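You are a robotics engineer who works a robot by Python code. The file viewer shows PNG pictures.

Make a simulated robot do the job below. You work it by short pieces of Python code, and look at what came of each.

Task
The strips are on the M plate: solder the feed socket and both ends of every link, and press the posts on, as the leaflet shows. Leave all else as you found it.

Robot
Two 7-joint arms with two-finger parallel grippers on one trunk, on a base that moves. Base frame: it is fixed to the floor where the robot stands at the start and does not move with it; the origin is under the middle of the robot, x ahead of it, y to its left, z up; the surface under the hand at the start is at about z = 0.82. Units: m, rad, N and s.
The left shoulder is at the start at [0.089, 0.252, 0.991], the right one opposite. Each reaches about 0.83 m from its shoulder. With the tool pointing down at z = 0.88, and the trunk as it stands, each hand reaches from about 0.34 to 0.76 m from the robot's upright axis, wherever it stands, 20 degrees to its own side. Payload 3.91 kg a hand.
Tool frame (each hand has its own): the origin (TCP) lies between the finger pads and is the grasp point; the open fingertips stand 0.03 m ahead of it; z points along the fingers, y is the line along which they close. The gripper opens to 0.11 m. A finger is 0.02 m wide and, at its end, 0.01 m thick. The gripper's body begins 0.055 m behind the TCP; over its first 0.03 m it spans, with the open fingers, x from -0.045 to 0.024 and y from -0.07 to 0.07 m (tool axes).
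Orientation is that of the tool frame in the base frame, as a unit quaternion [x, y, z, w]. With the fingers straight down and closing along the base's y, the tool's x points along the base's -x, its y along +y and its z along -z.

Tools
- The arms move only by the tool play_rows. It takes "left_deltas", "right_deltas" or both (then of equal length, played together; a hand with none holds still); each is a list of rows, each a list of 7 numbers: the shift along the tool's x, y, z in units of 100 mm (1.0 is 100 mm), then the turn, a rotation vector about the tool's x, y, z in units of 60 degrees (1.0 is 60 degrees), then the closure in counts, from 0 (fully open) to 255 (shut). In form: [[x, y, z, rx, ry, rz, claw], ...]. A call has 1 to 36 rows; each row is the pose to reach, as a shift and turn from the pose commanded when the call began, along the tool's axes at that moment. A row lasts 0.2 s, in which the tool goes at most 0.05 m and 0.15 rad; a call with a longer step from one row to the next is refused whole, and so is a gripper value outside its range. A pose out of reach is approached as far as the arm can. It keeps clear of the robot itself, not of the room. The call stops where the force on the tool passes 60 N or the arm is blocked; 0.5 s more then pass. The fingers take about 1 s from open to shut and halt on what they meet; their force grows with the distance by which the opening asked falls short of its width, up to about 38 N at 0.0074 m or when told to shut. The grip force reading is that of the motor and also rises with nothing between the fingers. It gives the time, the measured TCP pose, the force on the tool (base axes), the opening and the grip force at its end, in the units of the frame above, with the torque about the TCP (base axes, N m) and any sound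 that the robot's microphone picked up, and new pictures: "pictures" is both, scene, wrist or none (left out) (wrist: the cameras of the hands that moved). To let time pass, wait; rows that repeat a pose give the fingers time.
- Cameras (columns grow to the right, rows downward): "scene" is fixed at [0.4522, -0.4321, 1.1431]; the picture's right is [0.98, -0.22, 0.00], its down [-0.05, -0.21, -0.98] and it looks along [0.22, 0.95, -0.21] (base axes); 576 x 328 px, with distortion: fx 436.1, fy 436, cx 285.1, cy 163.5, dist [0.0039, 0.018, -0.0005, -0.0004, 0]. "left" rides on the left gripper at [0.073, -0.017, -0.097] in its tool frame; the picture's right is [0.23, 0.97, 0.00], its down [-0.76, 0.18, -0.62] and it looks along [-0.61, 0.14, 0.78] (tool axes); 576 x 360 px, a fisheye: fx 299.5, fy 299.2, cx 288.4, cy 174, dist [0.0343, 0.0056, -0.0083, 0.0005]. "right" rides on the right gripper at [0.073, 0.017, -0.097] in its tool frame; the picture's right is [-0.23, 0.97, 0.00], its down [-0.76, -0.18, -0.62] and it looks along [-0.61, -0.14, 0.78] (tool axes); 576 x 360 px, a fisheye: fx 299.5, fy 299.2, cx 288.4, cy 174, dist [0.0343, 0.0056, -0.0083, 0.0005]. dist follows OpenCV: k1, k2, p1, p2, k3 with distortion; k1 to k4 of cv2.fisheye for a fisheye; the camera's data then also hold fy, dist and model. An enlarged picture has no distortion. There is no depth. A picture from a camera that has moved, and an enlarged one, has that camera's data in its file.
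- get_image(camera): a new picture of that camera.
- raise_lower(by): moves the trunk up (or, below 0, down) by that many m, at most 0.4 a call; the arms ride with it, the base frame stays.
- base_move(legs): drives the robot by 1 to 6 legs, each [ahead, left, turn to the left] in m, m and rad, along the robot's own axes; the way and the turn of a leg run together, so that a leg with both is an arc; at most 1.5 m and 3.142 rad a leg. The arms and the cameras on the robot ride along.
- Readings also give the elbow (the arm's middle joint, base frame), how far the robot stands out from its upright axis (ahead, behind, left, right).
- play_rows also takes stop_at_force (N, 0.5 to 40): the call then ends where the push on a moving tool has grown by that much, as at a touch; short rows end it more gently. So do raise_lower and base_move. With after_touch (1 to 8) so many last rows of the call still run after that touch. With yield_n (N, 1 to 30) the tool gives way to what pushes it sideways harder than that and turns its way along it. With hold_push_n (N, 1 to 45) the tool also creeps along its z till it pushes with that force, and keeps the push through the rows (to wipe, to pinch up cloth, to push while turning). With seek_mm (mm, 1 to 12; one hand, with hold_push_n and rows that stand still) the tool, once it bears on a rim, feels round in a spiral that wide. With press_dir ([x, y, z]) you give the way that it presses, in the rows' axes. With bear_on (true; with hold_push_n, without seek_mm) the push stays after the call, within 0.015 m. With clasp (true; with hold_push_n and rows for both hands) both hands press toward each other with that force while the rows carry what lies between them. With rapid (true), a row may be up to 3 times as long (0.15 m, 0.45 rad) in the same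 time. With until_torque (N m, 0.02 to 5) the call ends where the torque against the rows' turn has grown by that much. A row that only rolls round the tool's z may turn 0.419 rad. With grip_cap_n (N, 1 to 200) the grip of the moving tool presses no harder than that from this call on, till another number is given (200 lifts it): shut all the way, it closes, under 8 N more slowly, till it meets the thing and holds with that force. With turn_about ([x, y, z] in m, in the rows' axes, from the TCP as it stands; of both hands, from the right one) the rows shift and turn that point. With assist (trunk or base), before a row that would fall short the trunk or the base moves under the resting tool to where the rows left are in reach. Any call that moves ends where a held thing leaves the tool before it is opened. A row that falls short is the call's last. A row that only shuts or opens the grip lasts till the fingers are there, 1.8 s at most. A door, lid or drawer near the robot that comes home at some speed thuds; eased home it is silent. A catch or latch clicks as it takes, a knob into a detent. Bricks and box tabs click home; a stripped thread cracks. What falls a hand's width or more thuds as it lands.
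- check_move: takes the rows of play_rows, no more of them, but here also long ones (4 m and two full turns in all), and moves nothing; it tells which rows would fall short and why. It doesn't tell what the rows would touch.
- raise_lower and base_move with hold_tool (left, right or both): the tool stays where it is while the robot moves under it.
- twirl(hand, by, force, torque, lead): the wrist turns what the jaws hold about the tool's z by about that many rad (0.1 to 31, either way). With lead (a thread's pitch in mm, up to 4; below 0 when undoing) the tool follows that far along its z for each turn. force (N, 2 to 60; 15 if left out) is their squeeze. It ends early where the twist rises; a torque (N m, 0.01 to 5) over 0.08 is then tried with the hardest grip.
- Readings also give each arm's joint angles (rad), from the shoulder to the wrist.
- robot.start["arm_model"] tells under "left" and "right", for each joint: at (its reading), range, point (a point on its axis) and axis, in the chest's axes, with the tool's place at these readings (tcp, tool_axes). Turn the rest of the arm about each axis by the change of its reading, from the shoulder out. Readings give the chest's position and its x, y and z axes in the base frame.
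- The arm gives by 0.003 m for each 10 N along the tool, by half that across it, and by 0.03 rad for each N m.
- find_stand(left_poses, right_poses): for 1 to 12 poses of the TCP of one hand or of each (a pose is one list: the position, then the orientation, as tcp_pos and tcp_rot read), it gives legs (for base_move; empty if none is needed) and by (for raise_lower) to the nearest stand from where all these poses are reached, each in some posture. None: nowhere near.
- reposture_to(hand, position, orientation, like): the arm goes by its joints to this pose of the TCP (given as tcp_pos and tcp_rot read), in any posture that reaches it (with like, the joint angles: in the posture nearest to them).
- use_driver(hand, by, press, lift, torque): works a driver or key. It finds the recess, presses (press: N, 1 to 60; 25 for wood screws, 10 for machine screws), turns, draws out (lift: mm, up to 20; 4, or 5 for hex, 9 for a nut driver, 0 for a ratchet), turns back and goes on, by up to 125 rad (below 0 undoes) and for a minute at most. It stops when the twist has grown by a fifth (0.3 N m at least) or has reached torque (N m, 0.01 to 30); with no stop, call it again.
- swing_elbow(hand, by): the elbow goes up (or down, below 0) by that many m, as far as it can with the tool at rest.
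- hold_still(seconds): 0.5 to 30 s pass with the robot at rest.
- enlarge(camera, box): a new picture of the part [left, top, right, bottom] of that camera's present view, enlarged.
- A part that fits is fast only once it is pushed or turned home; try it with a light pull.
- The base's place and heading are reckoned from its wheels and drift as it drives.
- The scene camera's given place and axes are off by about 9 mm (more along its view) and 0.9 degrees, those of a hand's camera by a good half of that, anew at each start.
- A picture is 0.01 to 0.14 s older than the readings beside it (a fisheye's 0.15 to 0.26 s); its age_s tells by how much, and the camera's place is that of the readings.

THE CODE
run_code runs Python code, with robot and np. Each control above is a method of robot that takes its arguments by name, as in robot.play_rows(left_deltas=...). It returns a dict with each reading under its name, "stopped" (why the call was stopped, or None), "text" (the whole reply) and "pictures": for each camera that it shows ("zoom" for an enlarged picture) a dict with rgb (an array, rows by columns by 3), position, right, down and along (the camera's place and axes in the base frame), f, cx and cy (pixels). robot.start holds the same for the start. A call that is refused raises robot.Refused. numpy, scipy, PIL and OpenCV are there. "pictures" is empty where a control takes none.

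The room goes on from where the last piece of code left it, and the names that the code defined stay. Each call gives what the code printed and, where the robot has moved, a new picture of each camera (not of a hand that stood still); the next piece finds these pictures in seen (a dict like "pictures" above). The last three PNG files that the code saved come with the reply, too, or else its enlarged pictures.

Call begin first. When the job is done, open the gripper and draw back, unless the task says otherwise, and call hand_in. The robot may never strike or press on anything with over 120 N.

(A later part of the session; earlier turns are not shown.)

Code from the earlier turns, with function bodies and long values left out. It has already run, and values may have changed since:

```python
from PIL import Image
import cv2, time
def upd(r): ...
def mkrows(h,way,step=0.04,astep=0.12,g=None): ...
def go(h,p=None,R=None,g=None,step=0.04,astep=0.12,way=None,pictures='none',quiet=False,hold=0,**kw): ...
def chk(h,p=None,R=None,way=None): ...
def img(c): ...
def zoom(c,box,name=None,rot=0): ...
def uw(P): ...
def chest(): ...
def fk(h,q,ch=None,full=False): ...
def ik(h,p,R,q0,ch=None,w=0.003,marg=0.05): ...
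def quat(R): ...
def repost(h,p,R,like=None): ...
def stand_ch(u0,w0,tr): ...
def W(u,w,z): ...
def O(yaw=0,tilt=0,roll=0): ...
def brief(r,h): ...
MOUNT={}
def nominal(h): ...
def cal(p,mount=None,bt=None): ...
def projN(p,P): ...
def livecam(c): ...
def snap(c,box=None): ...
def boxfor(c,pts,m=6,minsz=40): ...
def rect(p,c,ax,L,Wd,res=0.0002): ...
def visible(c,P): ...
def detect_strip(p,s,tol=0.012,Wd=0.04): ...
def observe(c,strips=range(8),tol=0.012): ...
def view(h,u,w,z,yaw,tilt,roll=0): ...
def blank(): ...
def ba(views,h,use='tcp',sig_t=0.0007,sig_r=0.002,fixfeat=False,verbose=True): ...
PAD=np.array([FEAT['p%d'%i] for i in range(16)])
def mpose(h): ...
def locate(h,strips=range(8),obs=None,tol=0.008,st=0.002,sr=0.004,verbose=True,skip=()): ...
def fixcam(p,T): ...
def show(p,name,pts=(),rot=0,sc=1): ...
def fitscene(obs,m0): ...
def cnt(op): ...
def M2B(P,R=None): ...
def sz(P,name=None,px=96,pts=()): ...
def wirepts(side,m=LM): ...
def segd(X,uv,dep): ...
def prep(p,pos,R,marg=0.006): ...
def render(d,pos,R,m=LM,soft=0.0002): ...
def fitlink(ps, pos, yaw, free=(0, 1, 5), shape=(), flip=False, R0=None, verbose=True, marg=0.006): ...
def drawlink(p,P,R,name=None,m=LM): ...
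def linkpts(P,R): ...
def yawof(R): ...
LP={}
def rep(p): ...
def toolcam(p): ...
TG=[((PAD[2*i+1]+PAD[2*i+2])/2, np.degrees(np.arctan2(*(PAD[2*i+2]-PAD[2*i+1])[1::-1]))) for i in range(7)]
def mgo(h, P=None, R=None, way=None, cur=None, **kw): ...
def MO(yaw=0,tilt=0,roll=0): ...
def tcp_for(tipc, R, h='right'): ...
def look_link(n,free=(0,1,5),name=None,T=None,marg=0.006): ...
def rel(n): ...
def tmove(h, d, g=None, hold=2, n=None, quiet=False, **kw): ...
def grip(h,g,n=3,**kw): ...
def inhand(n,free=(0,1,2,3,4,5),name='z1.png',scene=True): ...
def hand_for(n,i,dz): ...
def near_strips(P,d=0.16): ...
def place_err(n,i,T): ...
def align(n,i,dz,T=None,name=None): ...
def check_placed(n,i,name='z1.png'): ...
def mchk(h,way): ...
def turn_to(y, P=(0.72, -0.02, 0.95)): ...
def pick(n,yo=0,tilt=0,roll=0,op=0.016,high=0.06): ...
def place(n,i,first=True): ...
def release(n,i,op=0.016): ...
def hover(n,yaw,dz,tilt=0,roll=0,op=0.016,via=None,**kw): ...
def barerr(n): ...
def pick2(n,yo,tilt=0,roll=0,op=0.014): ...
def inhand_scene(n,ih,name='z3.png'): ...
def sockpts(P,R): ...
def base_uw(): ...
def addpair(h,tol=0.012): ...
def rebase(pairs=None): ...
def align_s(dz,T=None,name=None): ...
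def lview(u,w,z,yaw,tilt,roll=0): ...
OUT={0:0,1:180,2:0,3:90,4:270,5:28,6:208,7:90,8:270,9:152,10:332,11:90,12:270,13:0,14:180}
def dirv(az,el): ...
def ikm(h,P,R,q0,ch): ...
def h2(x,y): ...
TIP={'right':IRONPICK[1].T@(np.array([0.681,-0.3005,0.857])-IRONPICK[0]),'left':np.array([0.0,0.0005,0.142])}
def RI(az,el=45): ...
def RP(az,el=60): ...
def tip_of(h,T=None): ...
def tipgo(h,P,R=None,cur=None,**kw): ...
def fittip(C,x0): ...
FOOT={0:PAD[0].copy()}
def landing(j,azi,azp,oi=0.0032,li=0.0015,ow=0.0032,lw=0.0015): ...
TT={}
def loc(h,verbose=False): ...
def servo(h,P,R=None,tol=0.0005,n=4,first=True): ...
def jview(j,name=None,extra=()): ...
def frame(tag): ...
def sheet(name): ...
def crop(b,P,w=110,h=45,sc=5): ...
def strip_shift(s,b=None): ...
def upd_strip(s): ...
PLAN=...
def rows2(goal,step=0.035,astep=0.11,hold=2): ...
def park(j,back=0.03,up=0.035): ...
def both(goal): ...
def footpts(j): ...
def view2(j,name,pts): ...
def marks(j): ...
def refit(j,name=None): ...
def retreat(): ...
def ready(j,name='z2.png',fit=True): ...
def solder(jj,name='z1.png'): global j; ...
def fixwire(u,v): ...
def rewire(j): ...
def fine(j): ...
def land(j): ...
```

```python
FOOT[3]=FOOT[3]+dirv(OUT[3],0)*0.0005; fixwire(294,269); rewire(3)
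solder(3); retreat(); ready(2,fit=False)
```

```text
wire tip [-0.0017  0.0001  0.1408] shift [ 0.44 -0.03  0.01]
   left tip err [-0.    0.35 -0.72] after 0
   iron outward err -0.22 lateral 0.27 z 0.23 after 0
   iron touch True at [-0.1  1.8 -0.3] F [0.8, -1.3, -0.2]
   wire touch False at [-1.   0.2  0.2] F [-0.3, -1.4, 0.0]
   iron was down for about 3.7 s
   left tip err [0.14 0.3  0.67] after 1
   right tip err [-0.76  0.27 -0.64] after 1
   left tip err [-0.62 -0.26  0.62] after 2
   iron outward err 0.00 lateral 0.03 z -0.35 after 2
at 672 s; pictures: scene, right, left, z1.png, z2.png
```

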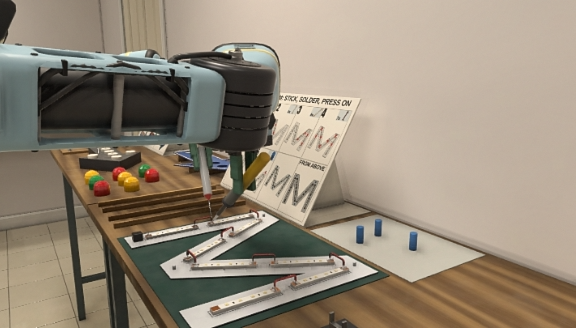

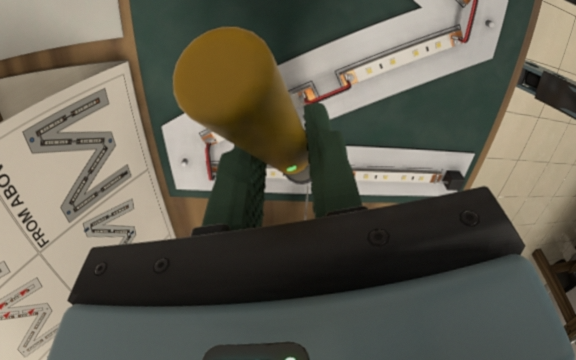

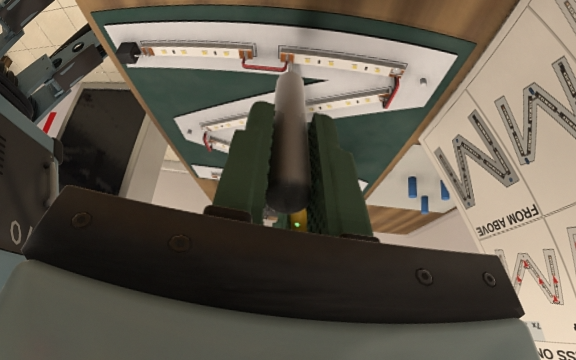

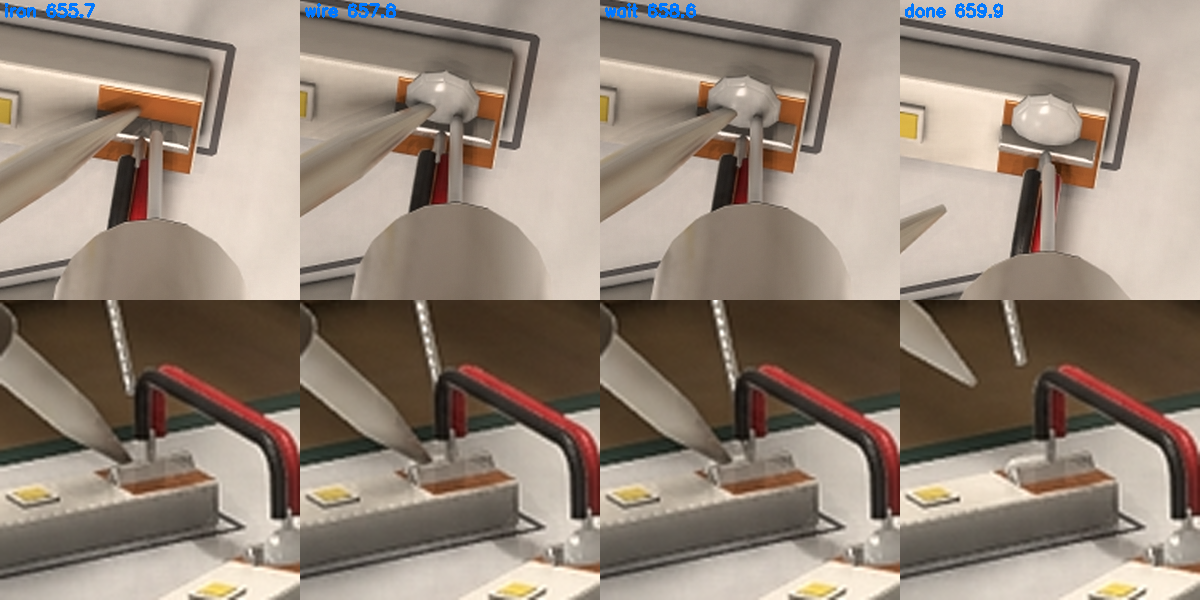

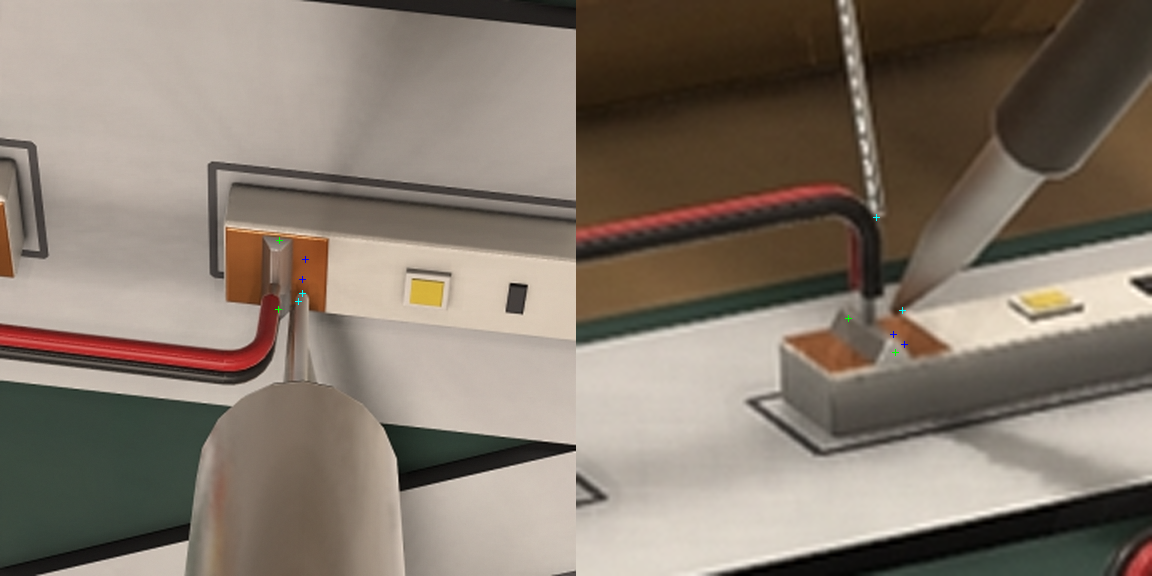

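```python
solder(2); retreat(); ready(1,fit=False)
```

```text
iron outward err 0.00 lateral 0.04 z -0.34 after 0
   iron touch True at [-2.9  1.4 -0.6] F [-0.6, 0.3, -0.1]
   wire touch False at [0.6 1.9 0.8] F [0.4, 0.4, -0.3]
   iron was down for about 3.3 s
   left tip err [0.62 0.47 0.63] after 2
   right tip err [0.37 0.01 0.43] after 1
   left tip err [ 0.73 -0.19 -0.15] after 2
   iron outward err 0.32 lateral 0.53 z 0.05 after 2
at 689 s; pictures: scene, right, left, z1.png, z2.png
```

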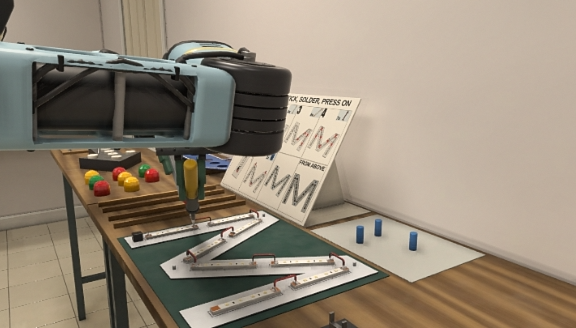

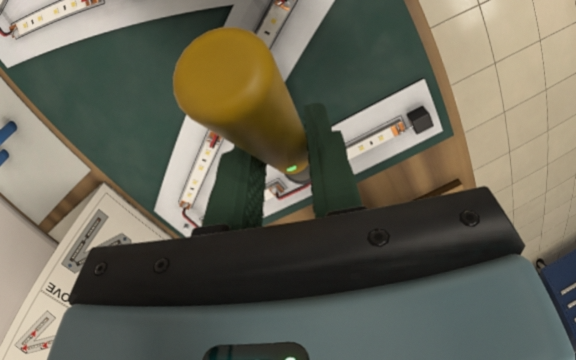

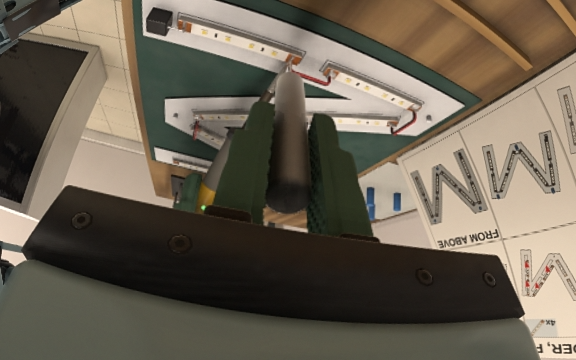

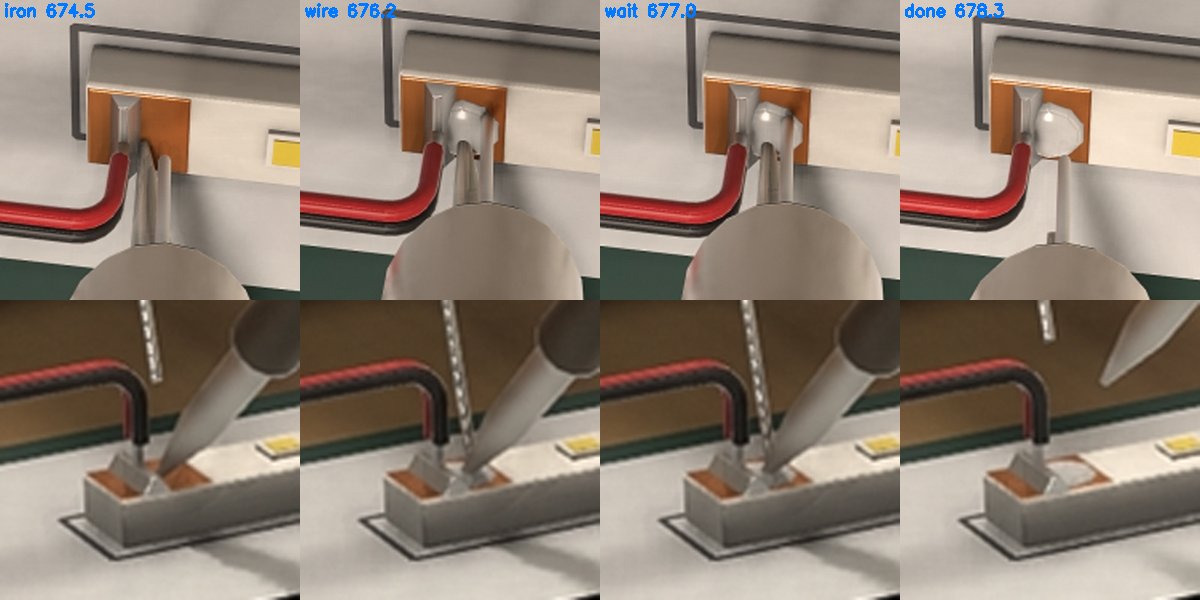

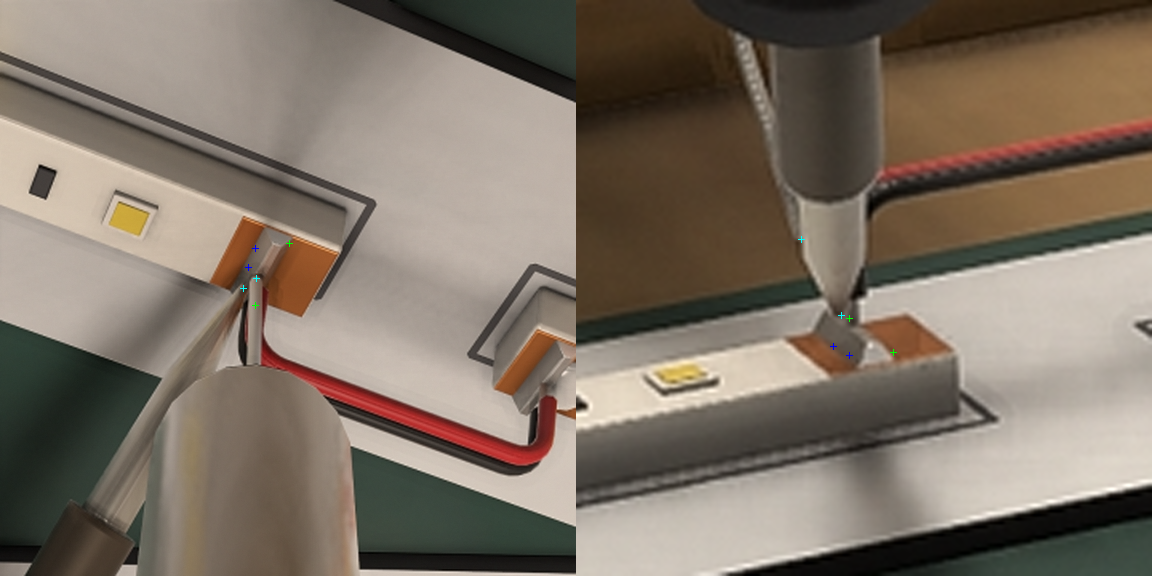

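```python
FOOT[1]=FOOT[1]+dirv(OUT[1],0)*0.0015; FOOT[2]=FOOT[2]+dirv(180,0)*0.0015
tmove('right',dirv(180,0)*0.0012,quiet=True); rewire(1)
solder(1); retreat(); ready(0,fit=False)
```

```text
left tip err [-0.21  0.05 -0.21] after 1
   iron outward err -0.18 lateral 0.45 z 0.86 after 1
   iron touch True at [-0.1  2.   0.4] F [-0.1, 1.0, -0.1]
   wire touch False at [-1.7 -0.5 -0. ] F [0.1, 0.6, 0.0]
   iron was down for about 3.5 s
   left tip err [ 0.46 -0.15  0.94] after 1
   right tip err [-0.41  0.15 -0.44] after 1
   left tip err [-0.35 -0.2   0.48] after 0
   iron outward err -0.11 lateral 0.34 z 0.14 after 3
at 707 s; pictures: scene, right, left, z1.png, z2.png
```

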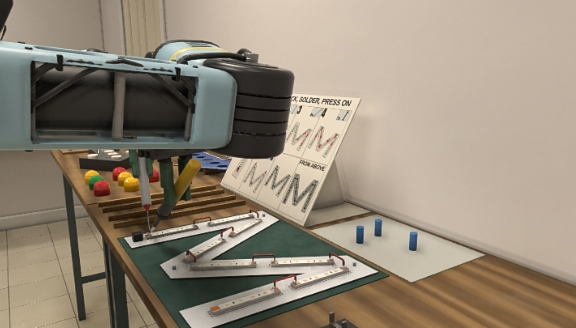

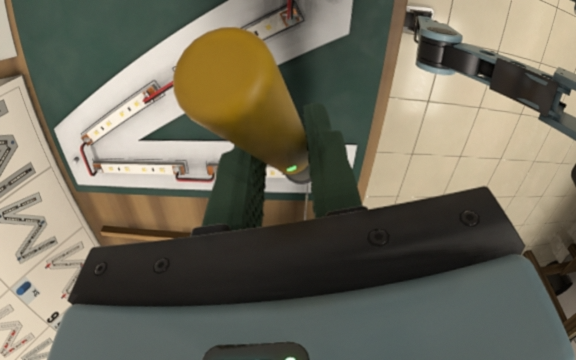

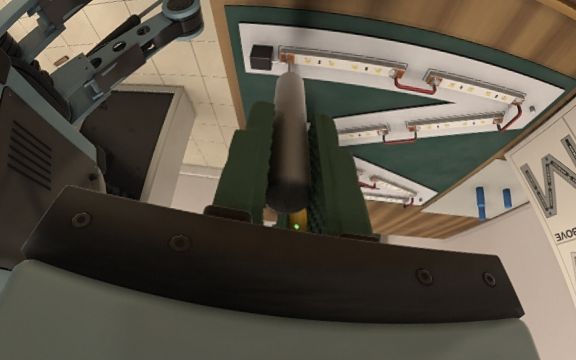

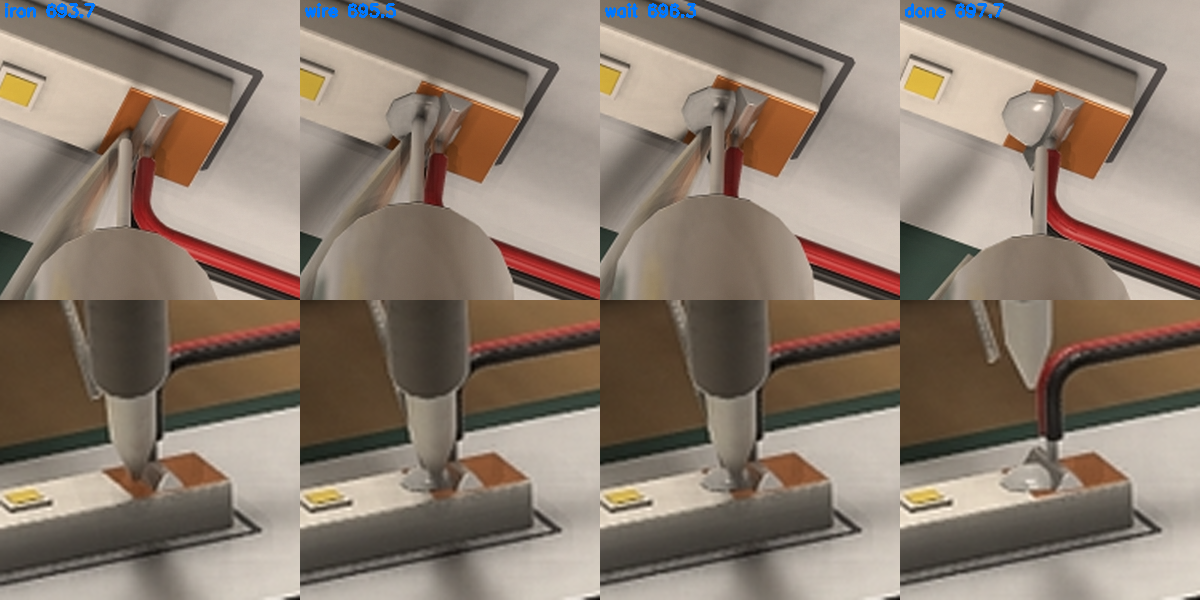

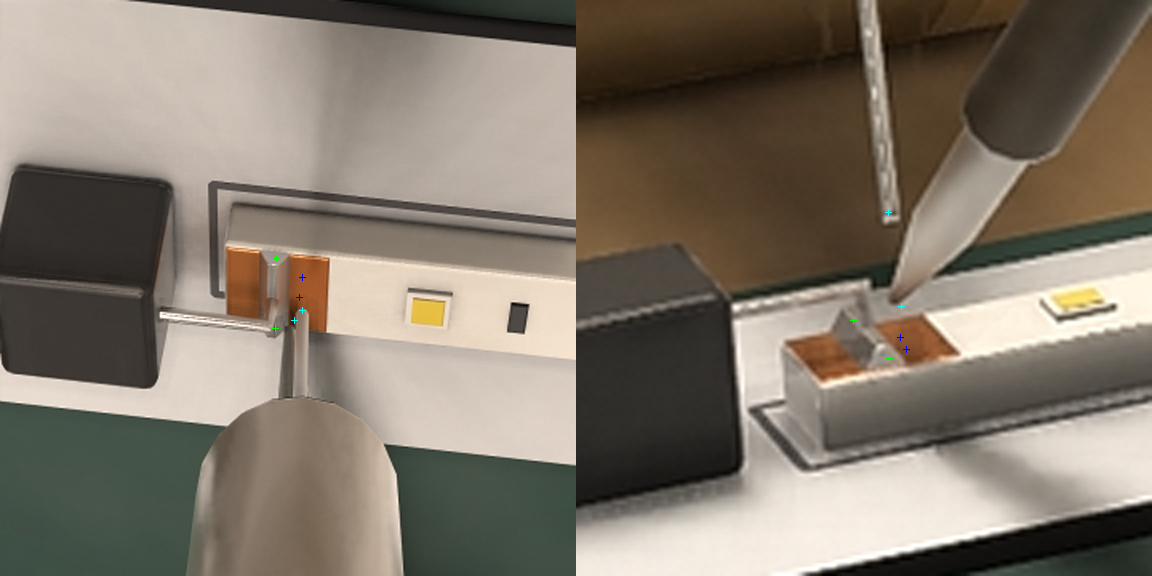

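```python
FOOT[0]=PAD[0]+[0.0006,0,0]
solder(0); retreat()
for s in range(8): print(s,strip_shift(s))
```

```text
iron outward err 0.03 lateral 0.10 z -0.13 after 1
   iron touch True at [-0.6  0.4  0.4] F [-1.2, 0.0, -0.5]
   wire touch True at [-1.6 -0.7 -0.7] F [0.0, 0.1, 0.4]
   iron was down for about 4.0 s
0 {'r0': [0.11, 0.03], 'r1': [0.05, 0.02]}
1 {'r2': [-0.1, -0.16], 'r3': [-0.1, -0.06]}
2 {'r4': [-0.08, 0.07], 'r5': [-0.05, -0.03]}
3 {'r6': [0.06, 0.1], 'r7': [-0.01, -0.03]}
4 {'r8': [0.12, 0.16], 'r9': [0.03, 0.04]}
5 {'r10': [-0.02, -0.01], 'r11': [-0.02, 0.01]}
6 {'r12': [0.15, 0.12], 'r13': [0.01, 0.0]}
7 {'p15': [-0.06, -0.09], 'r14': [-0.1, -0.06], 'r15': [0.08, 0.08]}
at 715 s; pictures: scene, right, left, z1.png
```

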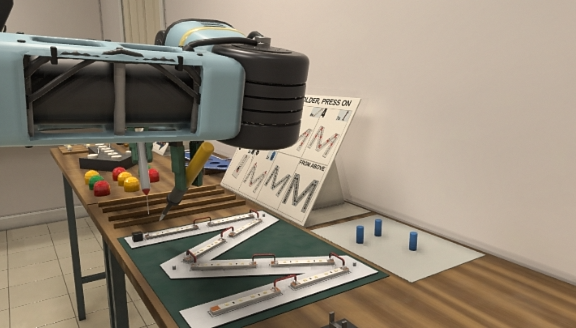

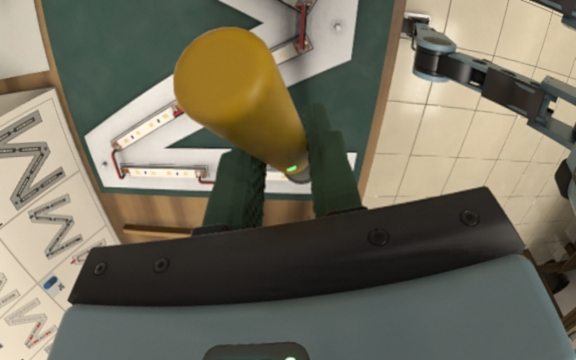

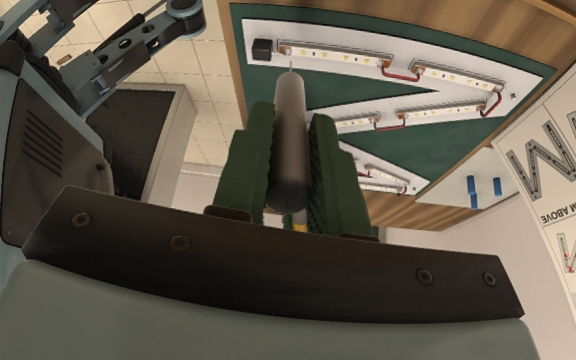

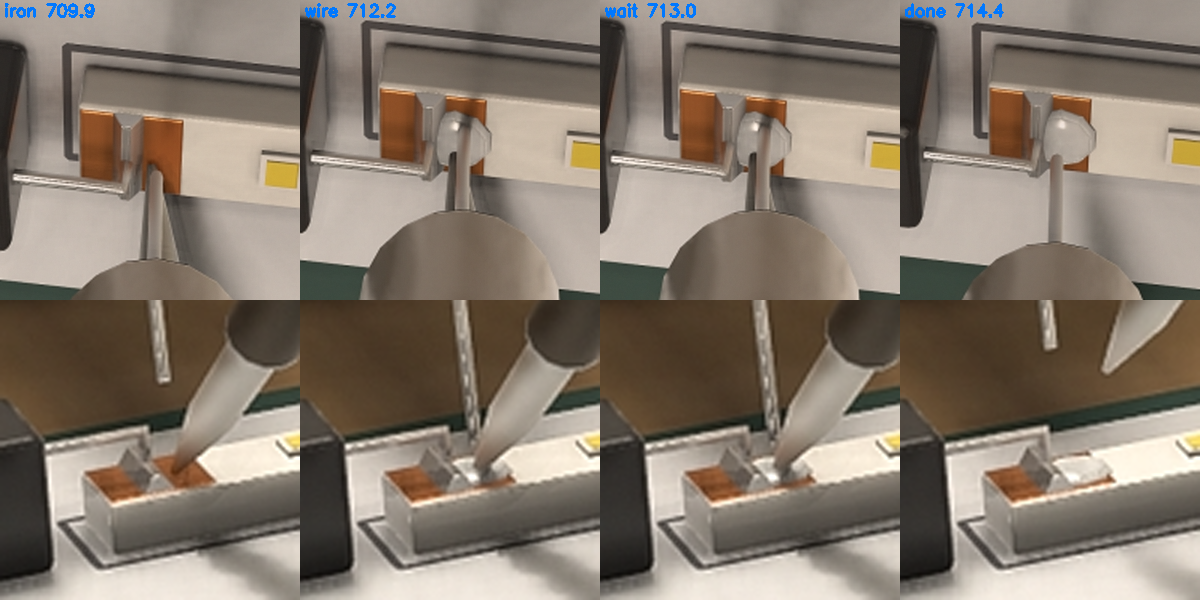

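```python
both({'right':(np.array([0.66,0.0,0.90]),RI(280)),'left':(np.array([0.53,0.16,0.885]),RP(85,70))})
cD=(FOOT[7]+FOOT[8])/2
both({'left':(cD+[-0.006,0,0.04],RP(85,80))})
servo('left',cD+[-0.0055,0,0.009],RP(85,80),tol=0.0007)
def shifts():
    out={}
    for s in range(8): out.update({k:v for k,v in strip_shift(s).items() if k[0]=='r'})
    return out
def sockpic(): return sz(PAD[0]+[-0.012,0,0.004])
def sockshift(b0,b1):
    uv=projN(b0,PAD[0]+[-0.021,0,0.004]).astype(int); g=[cv2.cvtColor(np.asarray(b['rgb']).astype(np.uint8),cv2.COLOR_RGB2GRAY).astype(np.float32) for b in (b0,b1)]
    ce=[]
    for im in g:
        m=(im[uv[1]-48:uv[1]+30,uv[0]-42:uv[0]+42]<75).astype(np.uint8); m=cv2.morphologyEx(m,cv2.MORPH_OPEN,np.ones((9,9),np.uint8)); n,lab,st,c=cv2.connectedComponentsWithStats(m); ce.append(c[1+np.argmax(st[1:,4])])
    return (ce[1]-ce[0])/b0['f']*np.linalg.norm(PAD[0]-b0['position'])*1000
sh0=shifts(); sb0=sockpic(); print(sh0); show(sb0,'z1.png',sc=2)
```

```text
left tip err [0.18 0.64 0.26] after 1
{'r0': [0.1, 0.01], 'r2': [-0.1, -0.16], 'r3': [-0.1, -0.06], 'r4': [-0.08, 0.07], 'r5': [-0.05, -0.03], 'r6': [0.07, 0.1], 'r7': [-0.01, -0.05], 'r8': [0.12, 0.14], 'r9': [0.02, 0.03], 'r10': [-0.02, -0.01], 'r11': [-0.02, 0.0], 'r12': [0.13, 0.12], 'r13': [0.01, 0.0], 'r14': [-0.1, -0.06], 'r15': [0.08, 0.1]}
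at 720 s; pictures: scene, right, left, z1.png
```

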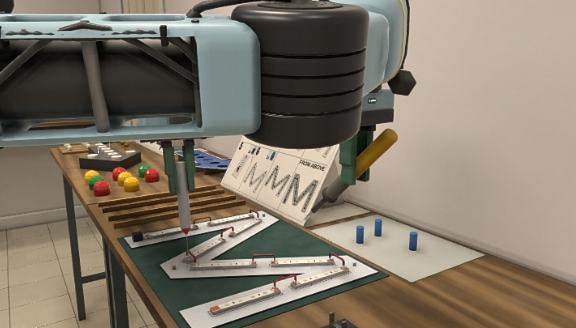

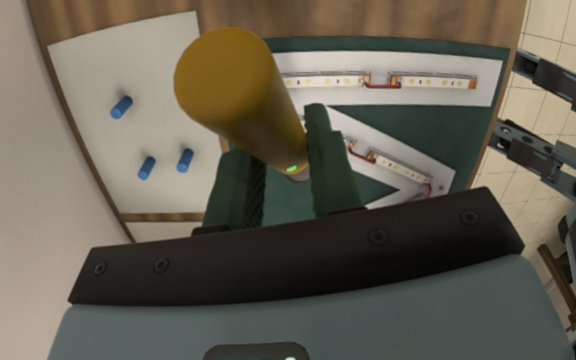

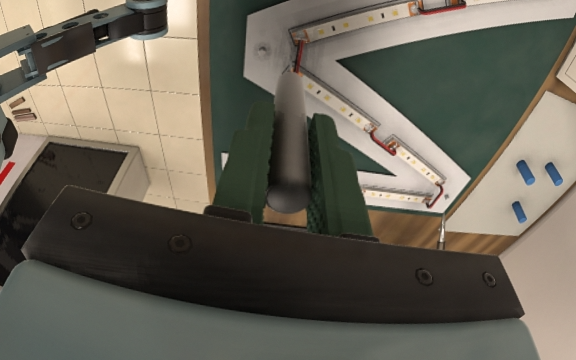

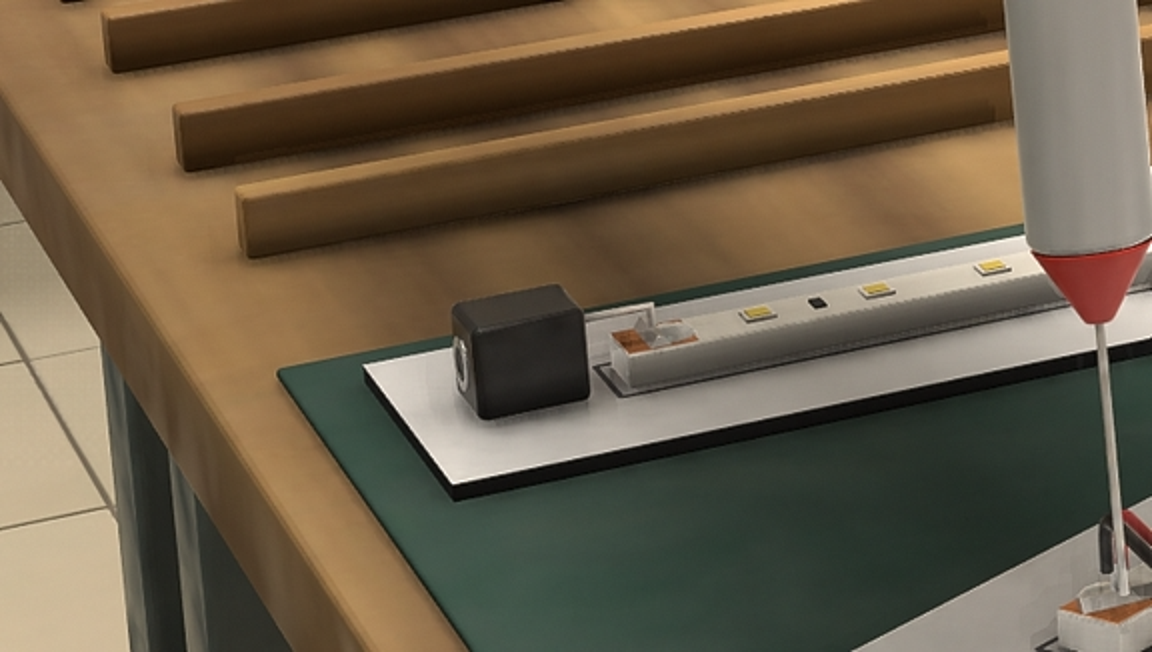

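```python
def mid_shift():
    d=strip_shift(4); return np.mean([np.array(d[k])-sh0[k] for k in ('r8','r9') if k in d],0)
for k in range(12):
    r=tmove('left',[0.0015 if k==0 else 0.0005,0,0],n=2,hold=1,quiet=True); m=mid_shift(); print(k,m,np.round(uw(r['left_ft_force']),1))
    if m[0]>0.5 or abs(uw(r['left_ft_force'])[0])>2.8: break
tmove('left',[-0.003,0,0],quiet=True)
sh1=shifts(); sb1=sockpic()
print({k:np.round(np.array(sh1[k])-sh0[k],2).tolist() for k in sh1 if k in sh0}); print('socket',sockshift(sb0,sb1))
Image.fromarray(np.vstack([crop(b,PAD[0]+[-0.012,0,0.004],sc=4) for b in (sb0,sb1)])).save('z1.png')
```

```text
0 [ 0.225 -0.08 ] [0.5 0.  0.2]
1 [ 0.345 -0.215] [-0.1  0.5  0.9]
2 [ 1.69  -1.005] [-1.6 -0.7  0. ]
{'r0': [0.0, 0.0], 'r2': [0.01, -0.02], 'r3': [0.0, 0.0], 'r4': [0.14, -0.04], 'r5': [0.16, -0.06], 'r6': [0.21, -0.34], 'r7': [0.35, -0.38], 'r8': [0.48, -0.4], 'r9': [0.51, -0.37], 'r10': [0.0, 0.0], 'r11': [0.0, 0.0], 'r12': [0.0, -0.01], 'r13': [0.0, 0.0], 'r14': [0.0, 0.0], 'r15': [0.01, -0.01]}
socket [-0.0096  0.0036]
at 723 s; pictures: scene, z1.png
```

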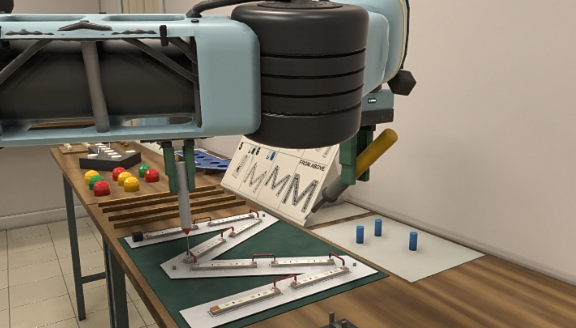

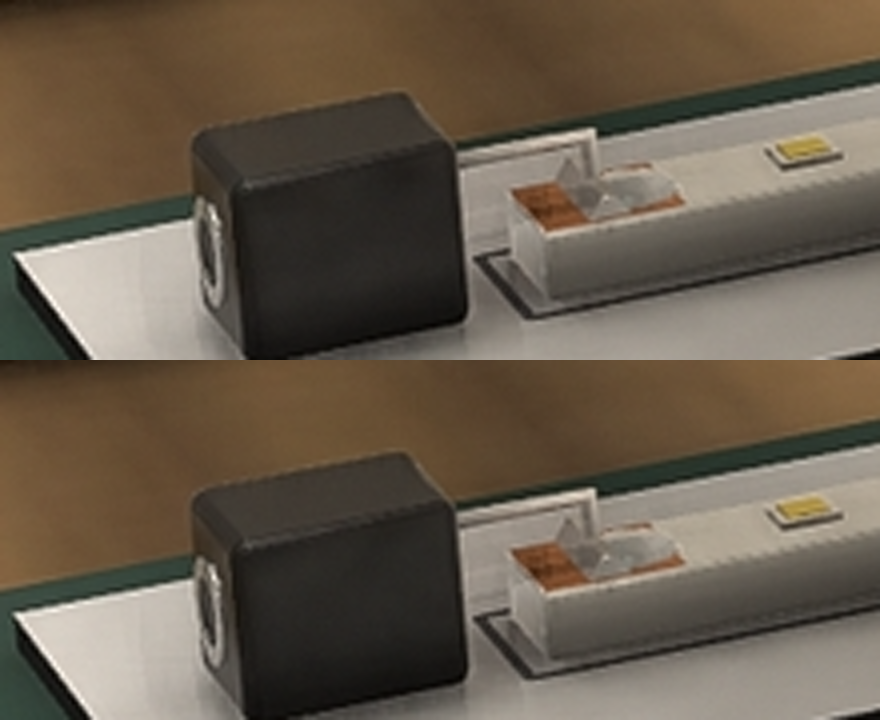

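```python
def linkshift(n,b=None):
    P,R=LP[n]; b=b if b is not None else sz(P+[0,0,0.005]); 
    ax=np.array([b['right'][0],b['right'][1],0]); ax/=np.linalg.norm(ax)
    P2,R2,m=fitlink([b],P,0,R0=R,free=(0,2) if abs(R[0,0])<0.75 or True else (0,2),verbose=False,marg=0.004) if abs(R[:,0]@ax)>0.6 else fitlink([b],P,0,R0=R,free=(1,2),verbose=False,marg=0.004)
    return round(float((P2-P)@ax*1000),2)
tmove('left',[0,0,0.025],quiet=True)
tipgo('left',cD+[0.007,0,0.035],RP(85,80),quiet=True)
servo('left',cD+[0.0065,0,0.009],RP(85,80),tol=0.0007)
cC=TG[4][0]+[0,0,0.006]; bc0=sz(cC); print('link C',linkshift('C',bc0))
for k in range(12):
    r=tmove('left',[-0.0015 if k==0 else -0.0005,0,0],n=2,hold=1,quiet=True); m=mid_shift(); bc1=sz(cC)
    d5=strip_shift(5); print(k,m,'link C',linkshift('C',bc1),'strip5',d5,np.round(uw(r['left_ft_force']),1))
    if m[0]<-0.6 or abs(uw(r['left_ft_force'])[0])>2.8: break
shL=shifts(); print({k:np.round(np.array(shL[k])-sh0[k],2).tolist() for k in shL if k in sh0})
tmove('left',[0.003,0,0],quiet=True)
sh1=shifts(); bc2=sz(cC)
print({k:np.round(np.array(sh1[k])-sh0[k],2).tolist() for k in sh1 if k in sh0})
Image.fromarray(np.vstack([crop(b,cC,sc=4) for b in (bc0,bc1,bc2)])).save('z1.png')
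```

```text
left tip err [-0.17 -0.23  0.18] after 2
link C -0.32
0 [ 0.5  -0.37] link C -0.33 strip5 {'r10': [-0.02, -0.01], 'r11': [-0.02, 0.0]} [-0.3  0.6 -0.2]
1 [ 0.505 -0.37 ] link C -0.32 strip5 {'r10': [-0.02, -0.01], 'r11': [-0.02, 0.0]} [ 0.1  0.9 -0.1]
2 [ 0.5  -0.37] link C -0.32 strip5 {'r10': [-0.02, -0.01], 'r11': [-0.02, 0.0]} [ 0.2 -0.8 -0.1]
3 [ 0.5   -0.365] link C -0.32 strip5 {'r10': [-0.02, -0.01], 'r11': [-0.02, 0.0]} [-0.5  0.3 -0.2]
4 [ 0.505 -0.36 ] link C -0.32 strip5 {'r10': [-0.02, -0.01], 'r11': [-0.02, 0.0]} [ 0.5 -0.2 -0.4]
5 [-0.3    0.145] link C -0.32 strip5 {'r10': [-0.02, -0.01], 'r11': [-0.02, 0.0]} [-0.8 -0.2 -1.7]
6 [-0.305  0.145] link C -0.32 strip5 {'r10': [-0.02, -0.01], 'r11': [-0.02, 0.0]} [-0.  -0.6  0.6]
7 [-0.565  0.27 ] link C -0.32 strip5 {'r10': [-0.02, -0.01], 'r11': [-0.02, 0.0]} [ 0.1 -1.  -1.3]
8 [-1.475  1.045] link C -0.32 strip5 {'r10': [-0.02, -0.01], 'r11': [-0.02, 0.0]} [ 0.3 -0.4 -0.3]
{'r0': [0.0, 0.0], 'r2': [0.01, 0.06], 'r3': [0.0, -0.04], 'r4': [-0.17, 0.16], 'r5': [-0.34, 0.38], 'r6': [-0.68, 0.9], 'r7': [-0.75, 1.26], 'r8': [-1.38, 1.21], 'r9': [-1.57, 0.88], 'r10': [0.0, 0.0], 'r11': [0.0, 0.0], 'r12': [0.0, 0.0], 'r13': [0.0, 0.0], 'r14': [0.0, 0.0], 'r15': [0.0, 0.0]}
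{'r0': [0.0, -0.01], 'r2': [0.01, 0.01], 'r3': [0.0, 0.0], 'r4': [-0.06, 0.02], 'r5': [-0.13, 0.14], 'r6': [-0.26, 0.38], 'r7': [-0.32, 0.48], 'r8': [-0.53, 0.48], 'r9': [-0.54, 0.3], 'r10': [0.0, 0.0], 'r11': [0.0, 0.0], 'r12': [0.01, 0.0], 'r13': [0.0, 0.0], 'r14': [0.0, 0.0], 'r15': [0.0, 0.0]}
at 734 s; pictures: scene, left, z1.png
```

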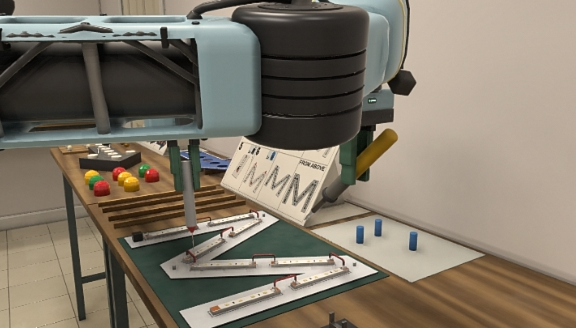

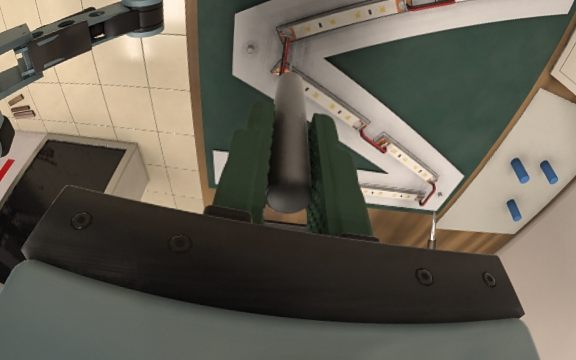

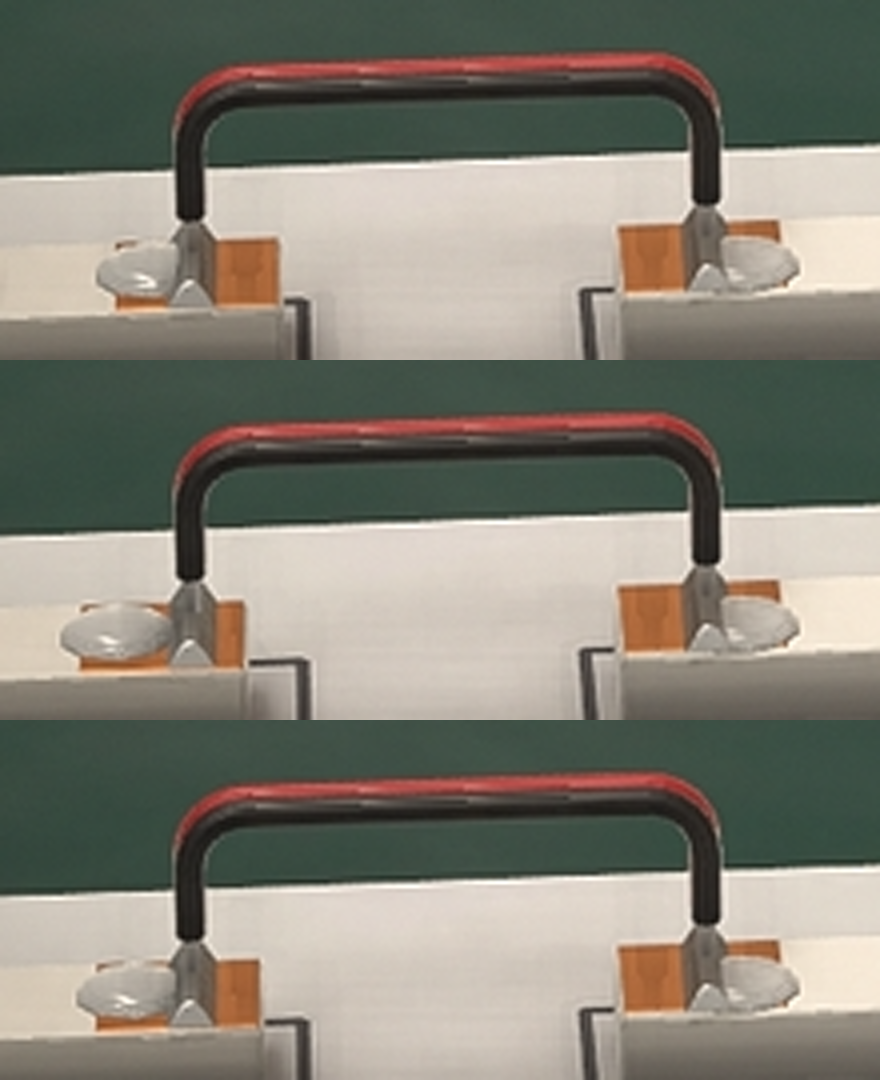

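```python
def rel_shifts(ref):
    s=shifts(); return {k:np.round(np.array(s[k])-ref[k],2).tolist() for k in s if k in ref}
def sh_of(s,ref,d):
    x=strip_shift(s); return float(np.mean([(np.array(x[k])-ref[k])@d[:2] for k in x if k in ref and k[0]=='r']))
def force(h='left'):
    r=upd(robot.hold_still(seconds=0.8)); return uw(r[h+'_ft_force'])
def nudge(P,d,s,goal,ref,gap=0.003,Rp=None,fmax=2.0,links=(),nmax=11):
    d=np.array(d,float); Rp=RP(85,80) if Rp is None else Rp
    tipgo('left',P-d*gap+[0,0,0.03],Rp,quiet=True); servo('left',P-d*gap+[0,0,0.008],Rp,tol=0.001); servo('left',P-d*gap,Rp,tol=0.0007,n=2)
    l0={n:linkshift(n) for n in links}; f0=force()
    for k in range(nmax):
        tmove('left',d*(0.0012 if k==0 else 0.0005),n=2,hold=1,quiet=True); m=sh_of(s,ref,d); f=force()-f0
        print('  ',k,round(m,2),'F',np.round(f,1))
        if m>goal or -f@d>fmax: break
    print('loaded',rel_shifts(ref),{n:round(linkshift(n)-l0[n],2) for n in links})
    tmove('left',-d*0.003,quiet=True); tmove('left',[0,0,0.03],quiet=True)
    print('free  ',rel_shifts(ref),{n:round(linkshift(n)-l0[n],2) for n in links})
tmove('left',[0,0,0.03],quiet=True)
both({'right':(np.array([0.70,0.03,0.92]),RI(290)),'left':(np.array([0.47,-0.03,0.875]),RP(85,80))})
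nudge(np.array([PAD[15][0]-0.0055-0.0006,PAD[15][1],0.8288]),[1,0,0],7,0.6,sh0,links=('G','A','C'))
blank()
```

```text
left tip err [-0.04 -0.38  0.02] after 3
   left tip err [ 0.33  0.13 -0.02] after 1
   0 0.0 F [-0.4  0.5 -1.2]
   1 0.0 F [-0.4 -1.   0.3]
   2 0.0 F [-1.9 -1.5 -0.3]
   3 -0.05 F [-3.  -1.1  0.5]
loaded {'r0': [0.0, -0.01], 'r2': [0.01, 0.0], 'r3': [0.01, -0.01], 'r4': [-0.06, 0.05], 'r5': [-0.11, 0.11], 'r7': [-0.55, 0.67], 'r9': [-0.52, 0.3], 'r10': [0.0, 0.0], 'r11': [0.01, 0.02], 'r12': [0.04, 0.01], 'r13': [0.01, -0.0], 'r14': [-0.02, -0.06], 'r15': [-0.09, -0.13]} {'G': 0.01, 'A': 0.01, 'C': 0.01}
free   {'r0': [0.0, 0.0], 'r2': [0.01, 0.01], 'r3': [0.01, 0.01], 'r4': [-0.06, 0.04], 'r5': [-0.1, 0.12], 'r6': [-0.03, 0.08], 'r7': [-0.86, 1.09], 'r8': [-0.45, 0.43], 'r9': [-0.52, 0.3], 'r10': [0.0, 0.0], 'r11': [0.01, 0.02], 'r12': [0.04, 0.01], 'r13': [0.01, -0.0], 'r14': [-0.01, -0.1], 'r15': [-0.09, -0.22]} {'G': 0.01, 'A': 0.0, 'C': 0.01}
at 750 s; pictures: scene, right, left, b.png
```

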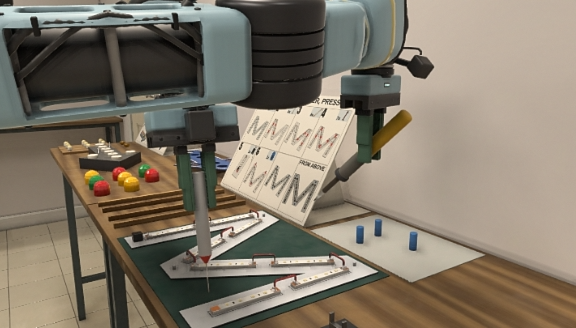

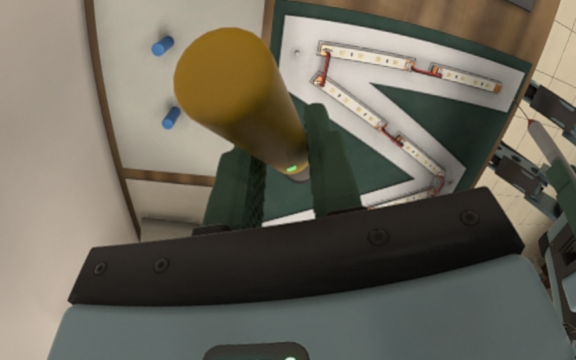

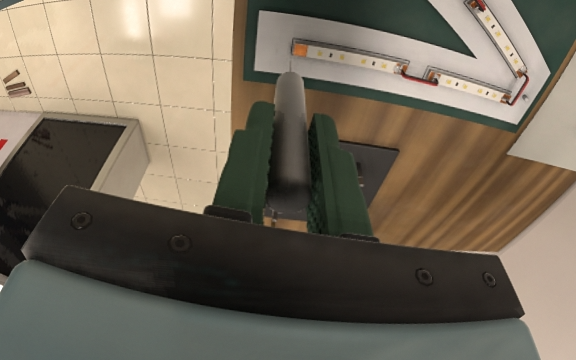

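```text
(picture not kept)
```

```python
def beadviews(js):
    ims=[]
    for jj in js:
        T=TT['left']; p=fixcam(snap('left',boxfor('left',[FOOT[jj]],0,30)),T)
        im,f=rect(p,PAD[jj]+[0,0,0.0005],dirv(OUT[jj],0),0.018,0.018,0.00006); im=np.ascontiguousarray(im)
        cv2.putText(im,str(jj),(4,20),0,0.7,(0,90,255),2); ims.append(im); BV[jj]=(p,im)
BV={}
def over(P,az=85,off=0.03):
    # camera straight above P, wire tip clear of the work
    R=MO(az-180,-17-7); mp=MOUNT['left'][0]; cam=np.array(P)+[0,0,0.275]; t=cam-R@mp
    return t+R@TIP['left'],R
both({'right':(np.array([0.72,-0.10,0.93]),RI(280))})
g=over(FOOT[13]); print(g[0]); 
for js in ([13,14],[11,12],[9,10],[7,8],[5,6],[3,4],[1,2],[0]):
    c=np.mean([FOOT[k] for k in js],0); P,R=over(c)
    try: both({'left':(P,R)})
    except RuntimeError:
        P,R=c+[0,-0.015,0.045],RP(85,85); both({'left':(P,R)})
    loc('left'); beadviews(js)
rows=[np.hstack([BV[k][1] for k in range(5*r,5*r+5)]) for r in range(3)]
Image.fromarray(np.vstack(rows)).save('z1.png')
```

```text
[ 0.6134 -0.0346  0.8607]
left hand would fall short: row 2, 3, 4, 5, 6, 7, 8 (row 2: the arm would meet the robot's body; short by 0.007 m and 0.035 rad; no clear posture reaches the last pose from here; it does with the base 0.0 m ahead and -0.2 to the left; with assist the robot looks for a place from which the rows are in reach)
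left hand would fall short: row 4, 5, 6 (row 4: the arm would meet the robot's body; short by 0.021 m and 0.017 rad; no clear posture reaches the last pose from here; it does with the base 0.1 m ahead and 0.0 to the left; it does with the tool turned by [0.07, -0.244, 0.017] rad about the base axes; with assist the robot looks for a place from which the rows are in reach)
Traceback (most recent call last):
  File "code108", line 19, in <module>
    P,R=c+[0,-0.015,0.045],RP(85,85); both({'left':(P,R)})
                                      ~~~~^^^^^^^^^^^^^^^^
  File "code85", line 25, in both
    if 'every row' not in c['text']: print(c['text']); raise RuntimeError('reach')
                                                       ^^^^^^^^^^^^^^^^^^^^^^^^^^^
RuntimeError: reach
at 752 s; pictures: scene, right
```

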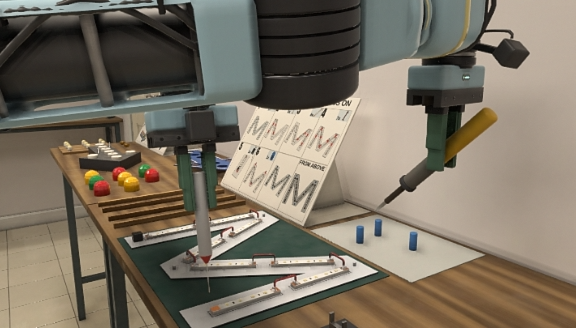

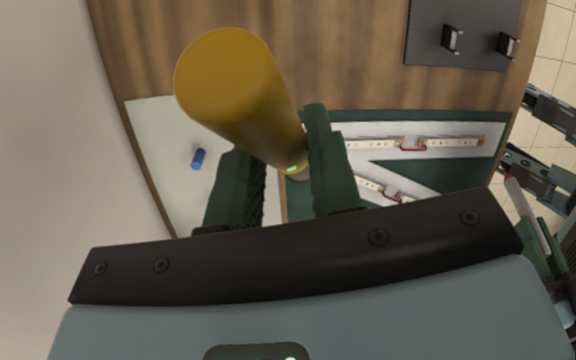

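```python
VA={14:105,13:80,12:150,11:85,10:70,9:85,8:150,7:85,6:125,5:105,4:150,3:90,2:80,1:100,0:80}
for jj,az in VA.items():
    both({'left':(FOOT[jj]+[0,0,0.028],RP(az,70))}); loc('left'); beadviews([jj])
rows=[np.hstack([BV[k][1] for k in range(5*r,5*r+5)]) for r in range(3)]
Image.fromarray(np.vstack(rows)).save('z1.png')
```

```text
at 781 s; pictures: scene, left, z1.png
```

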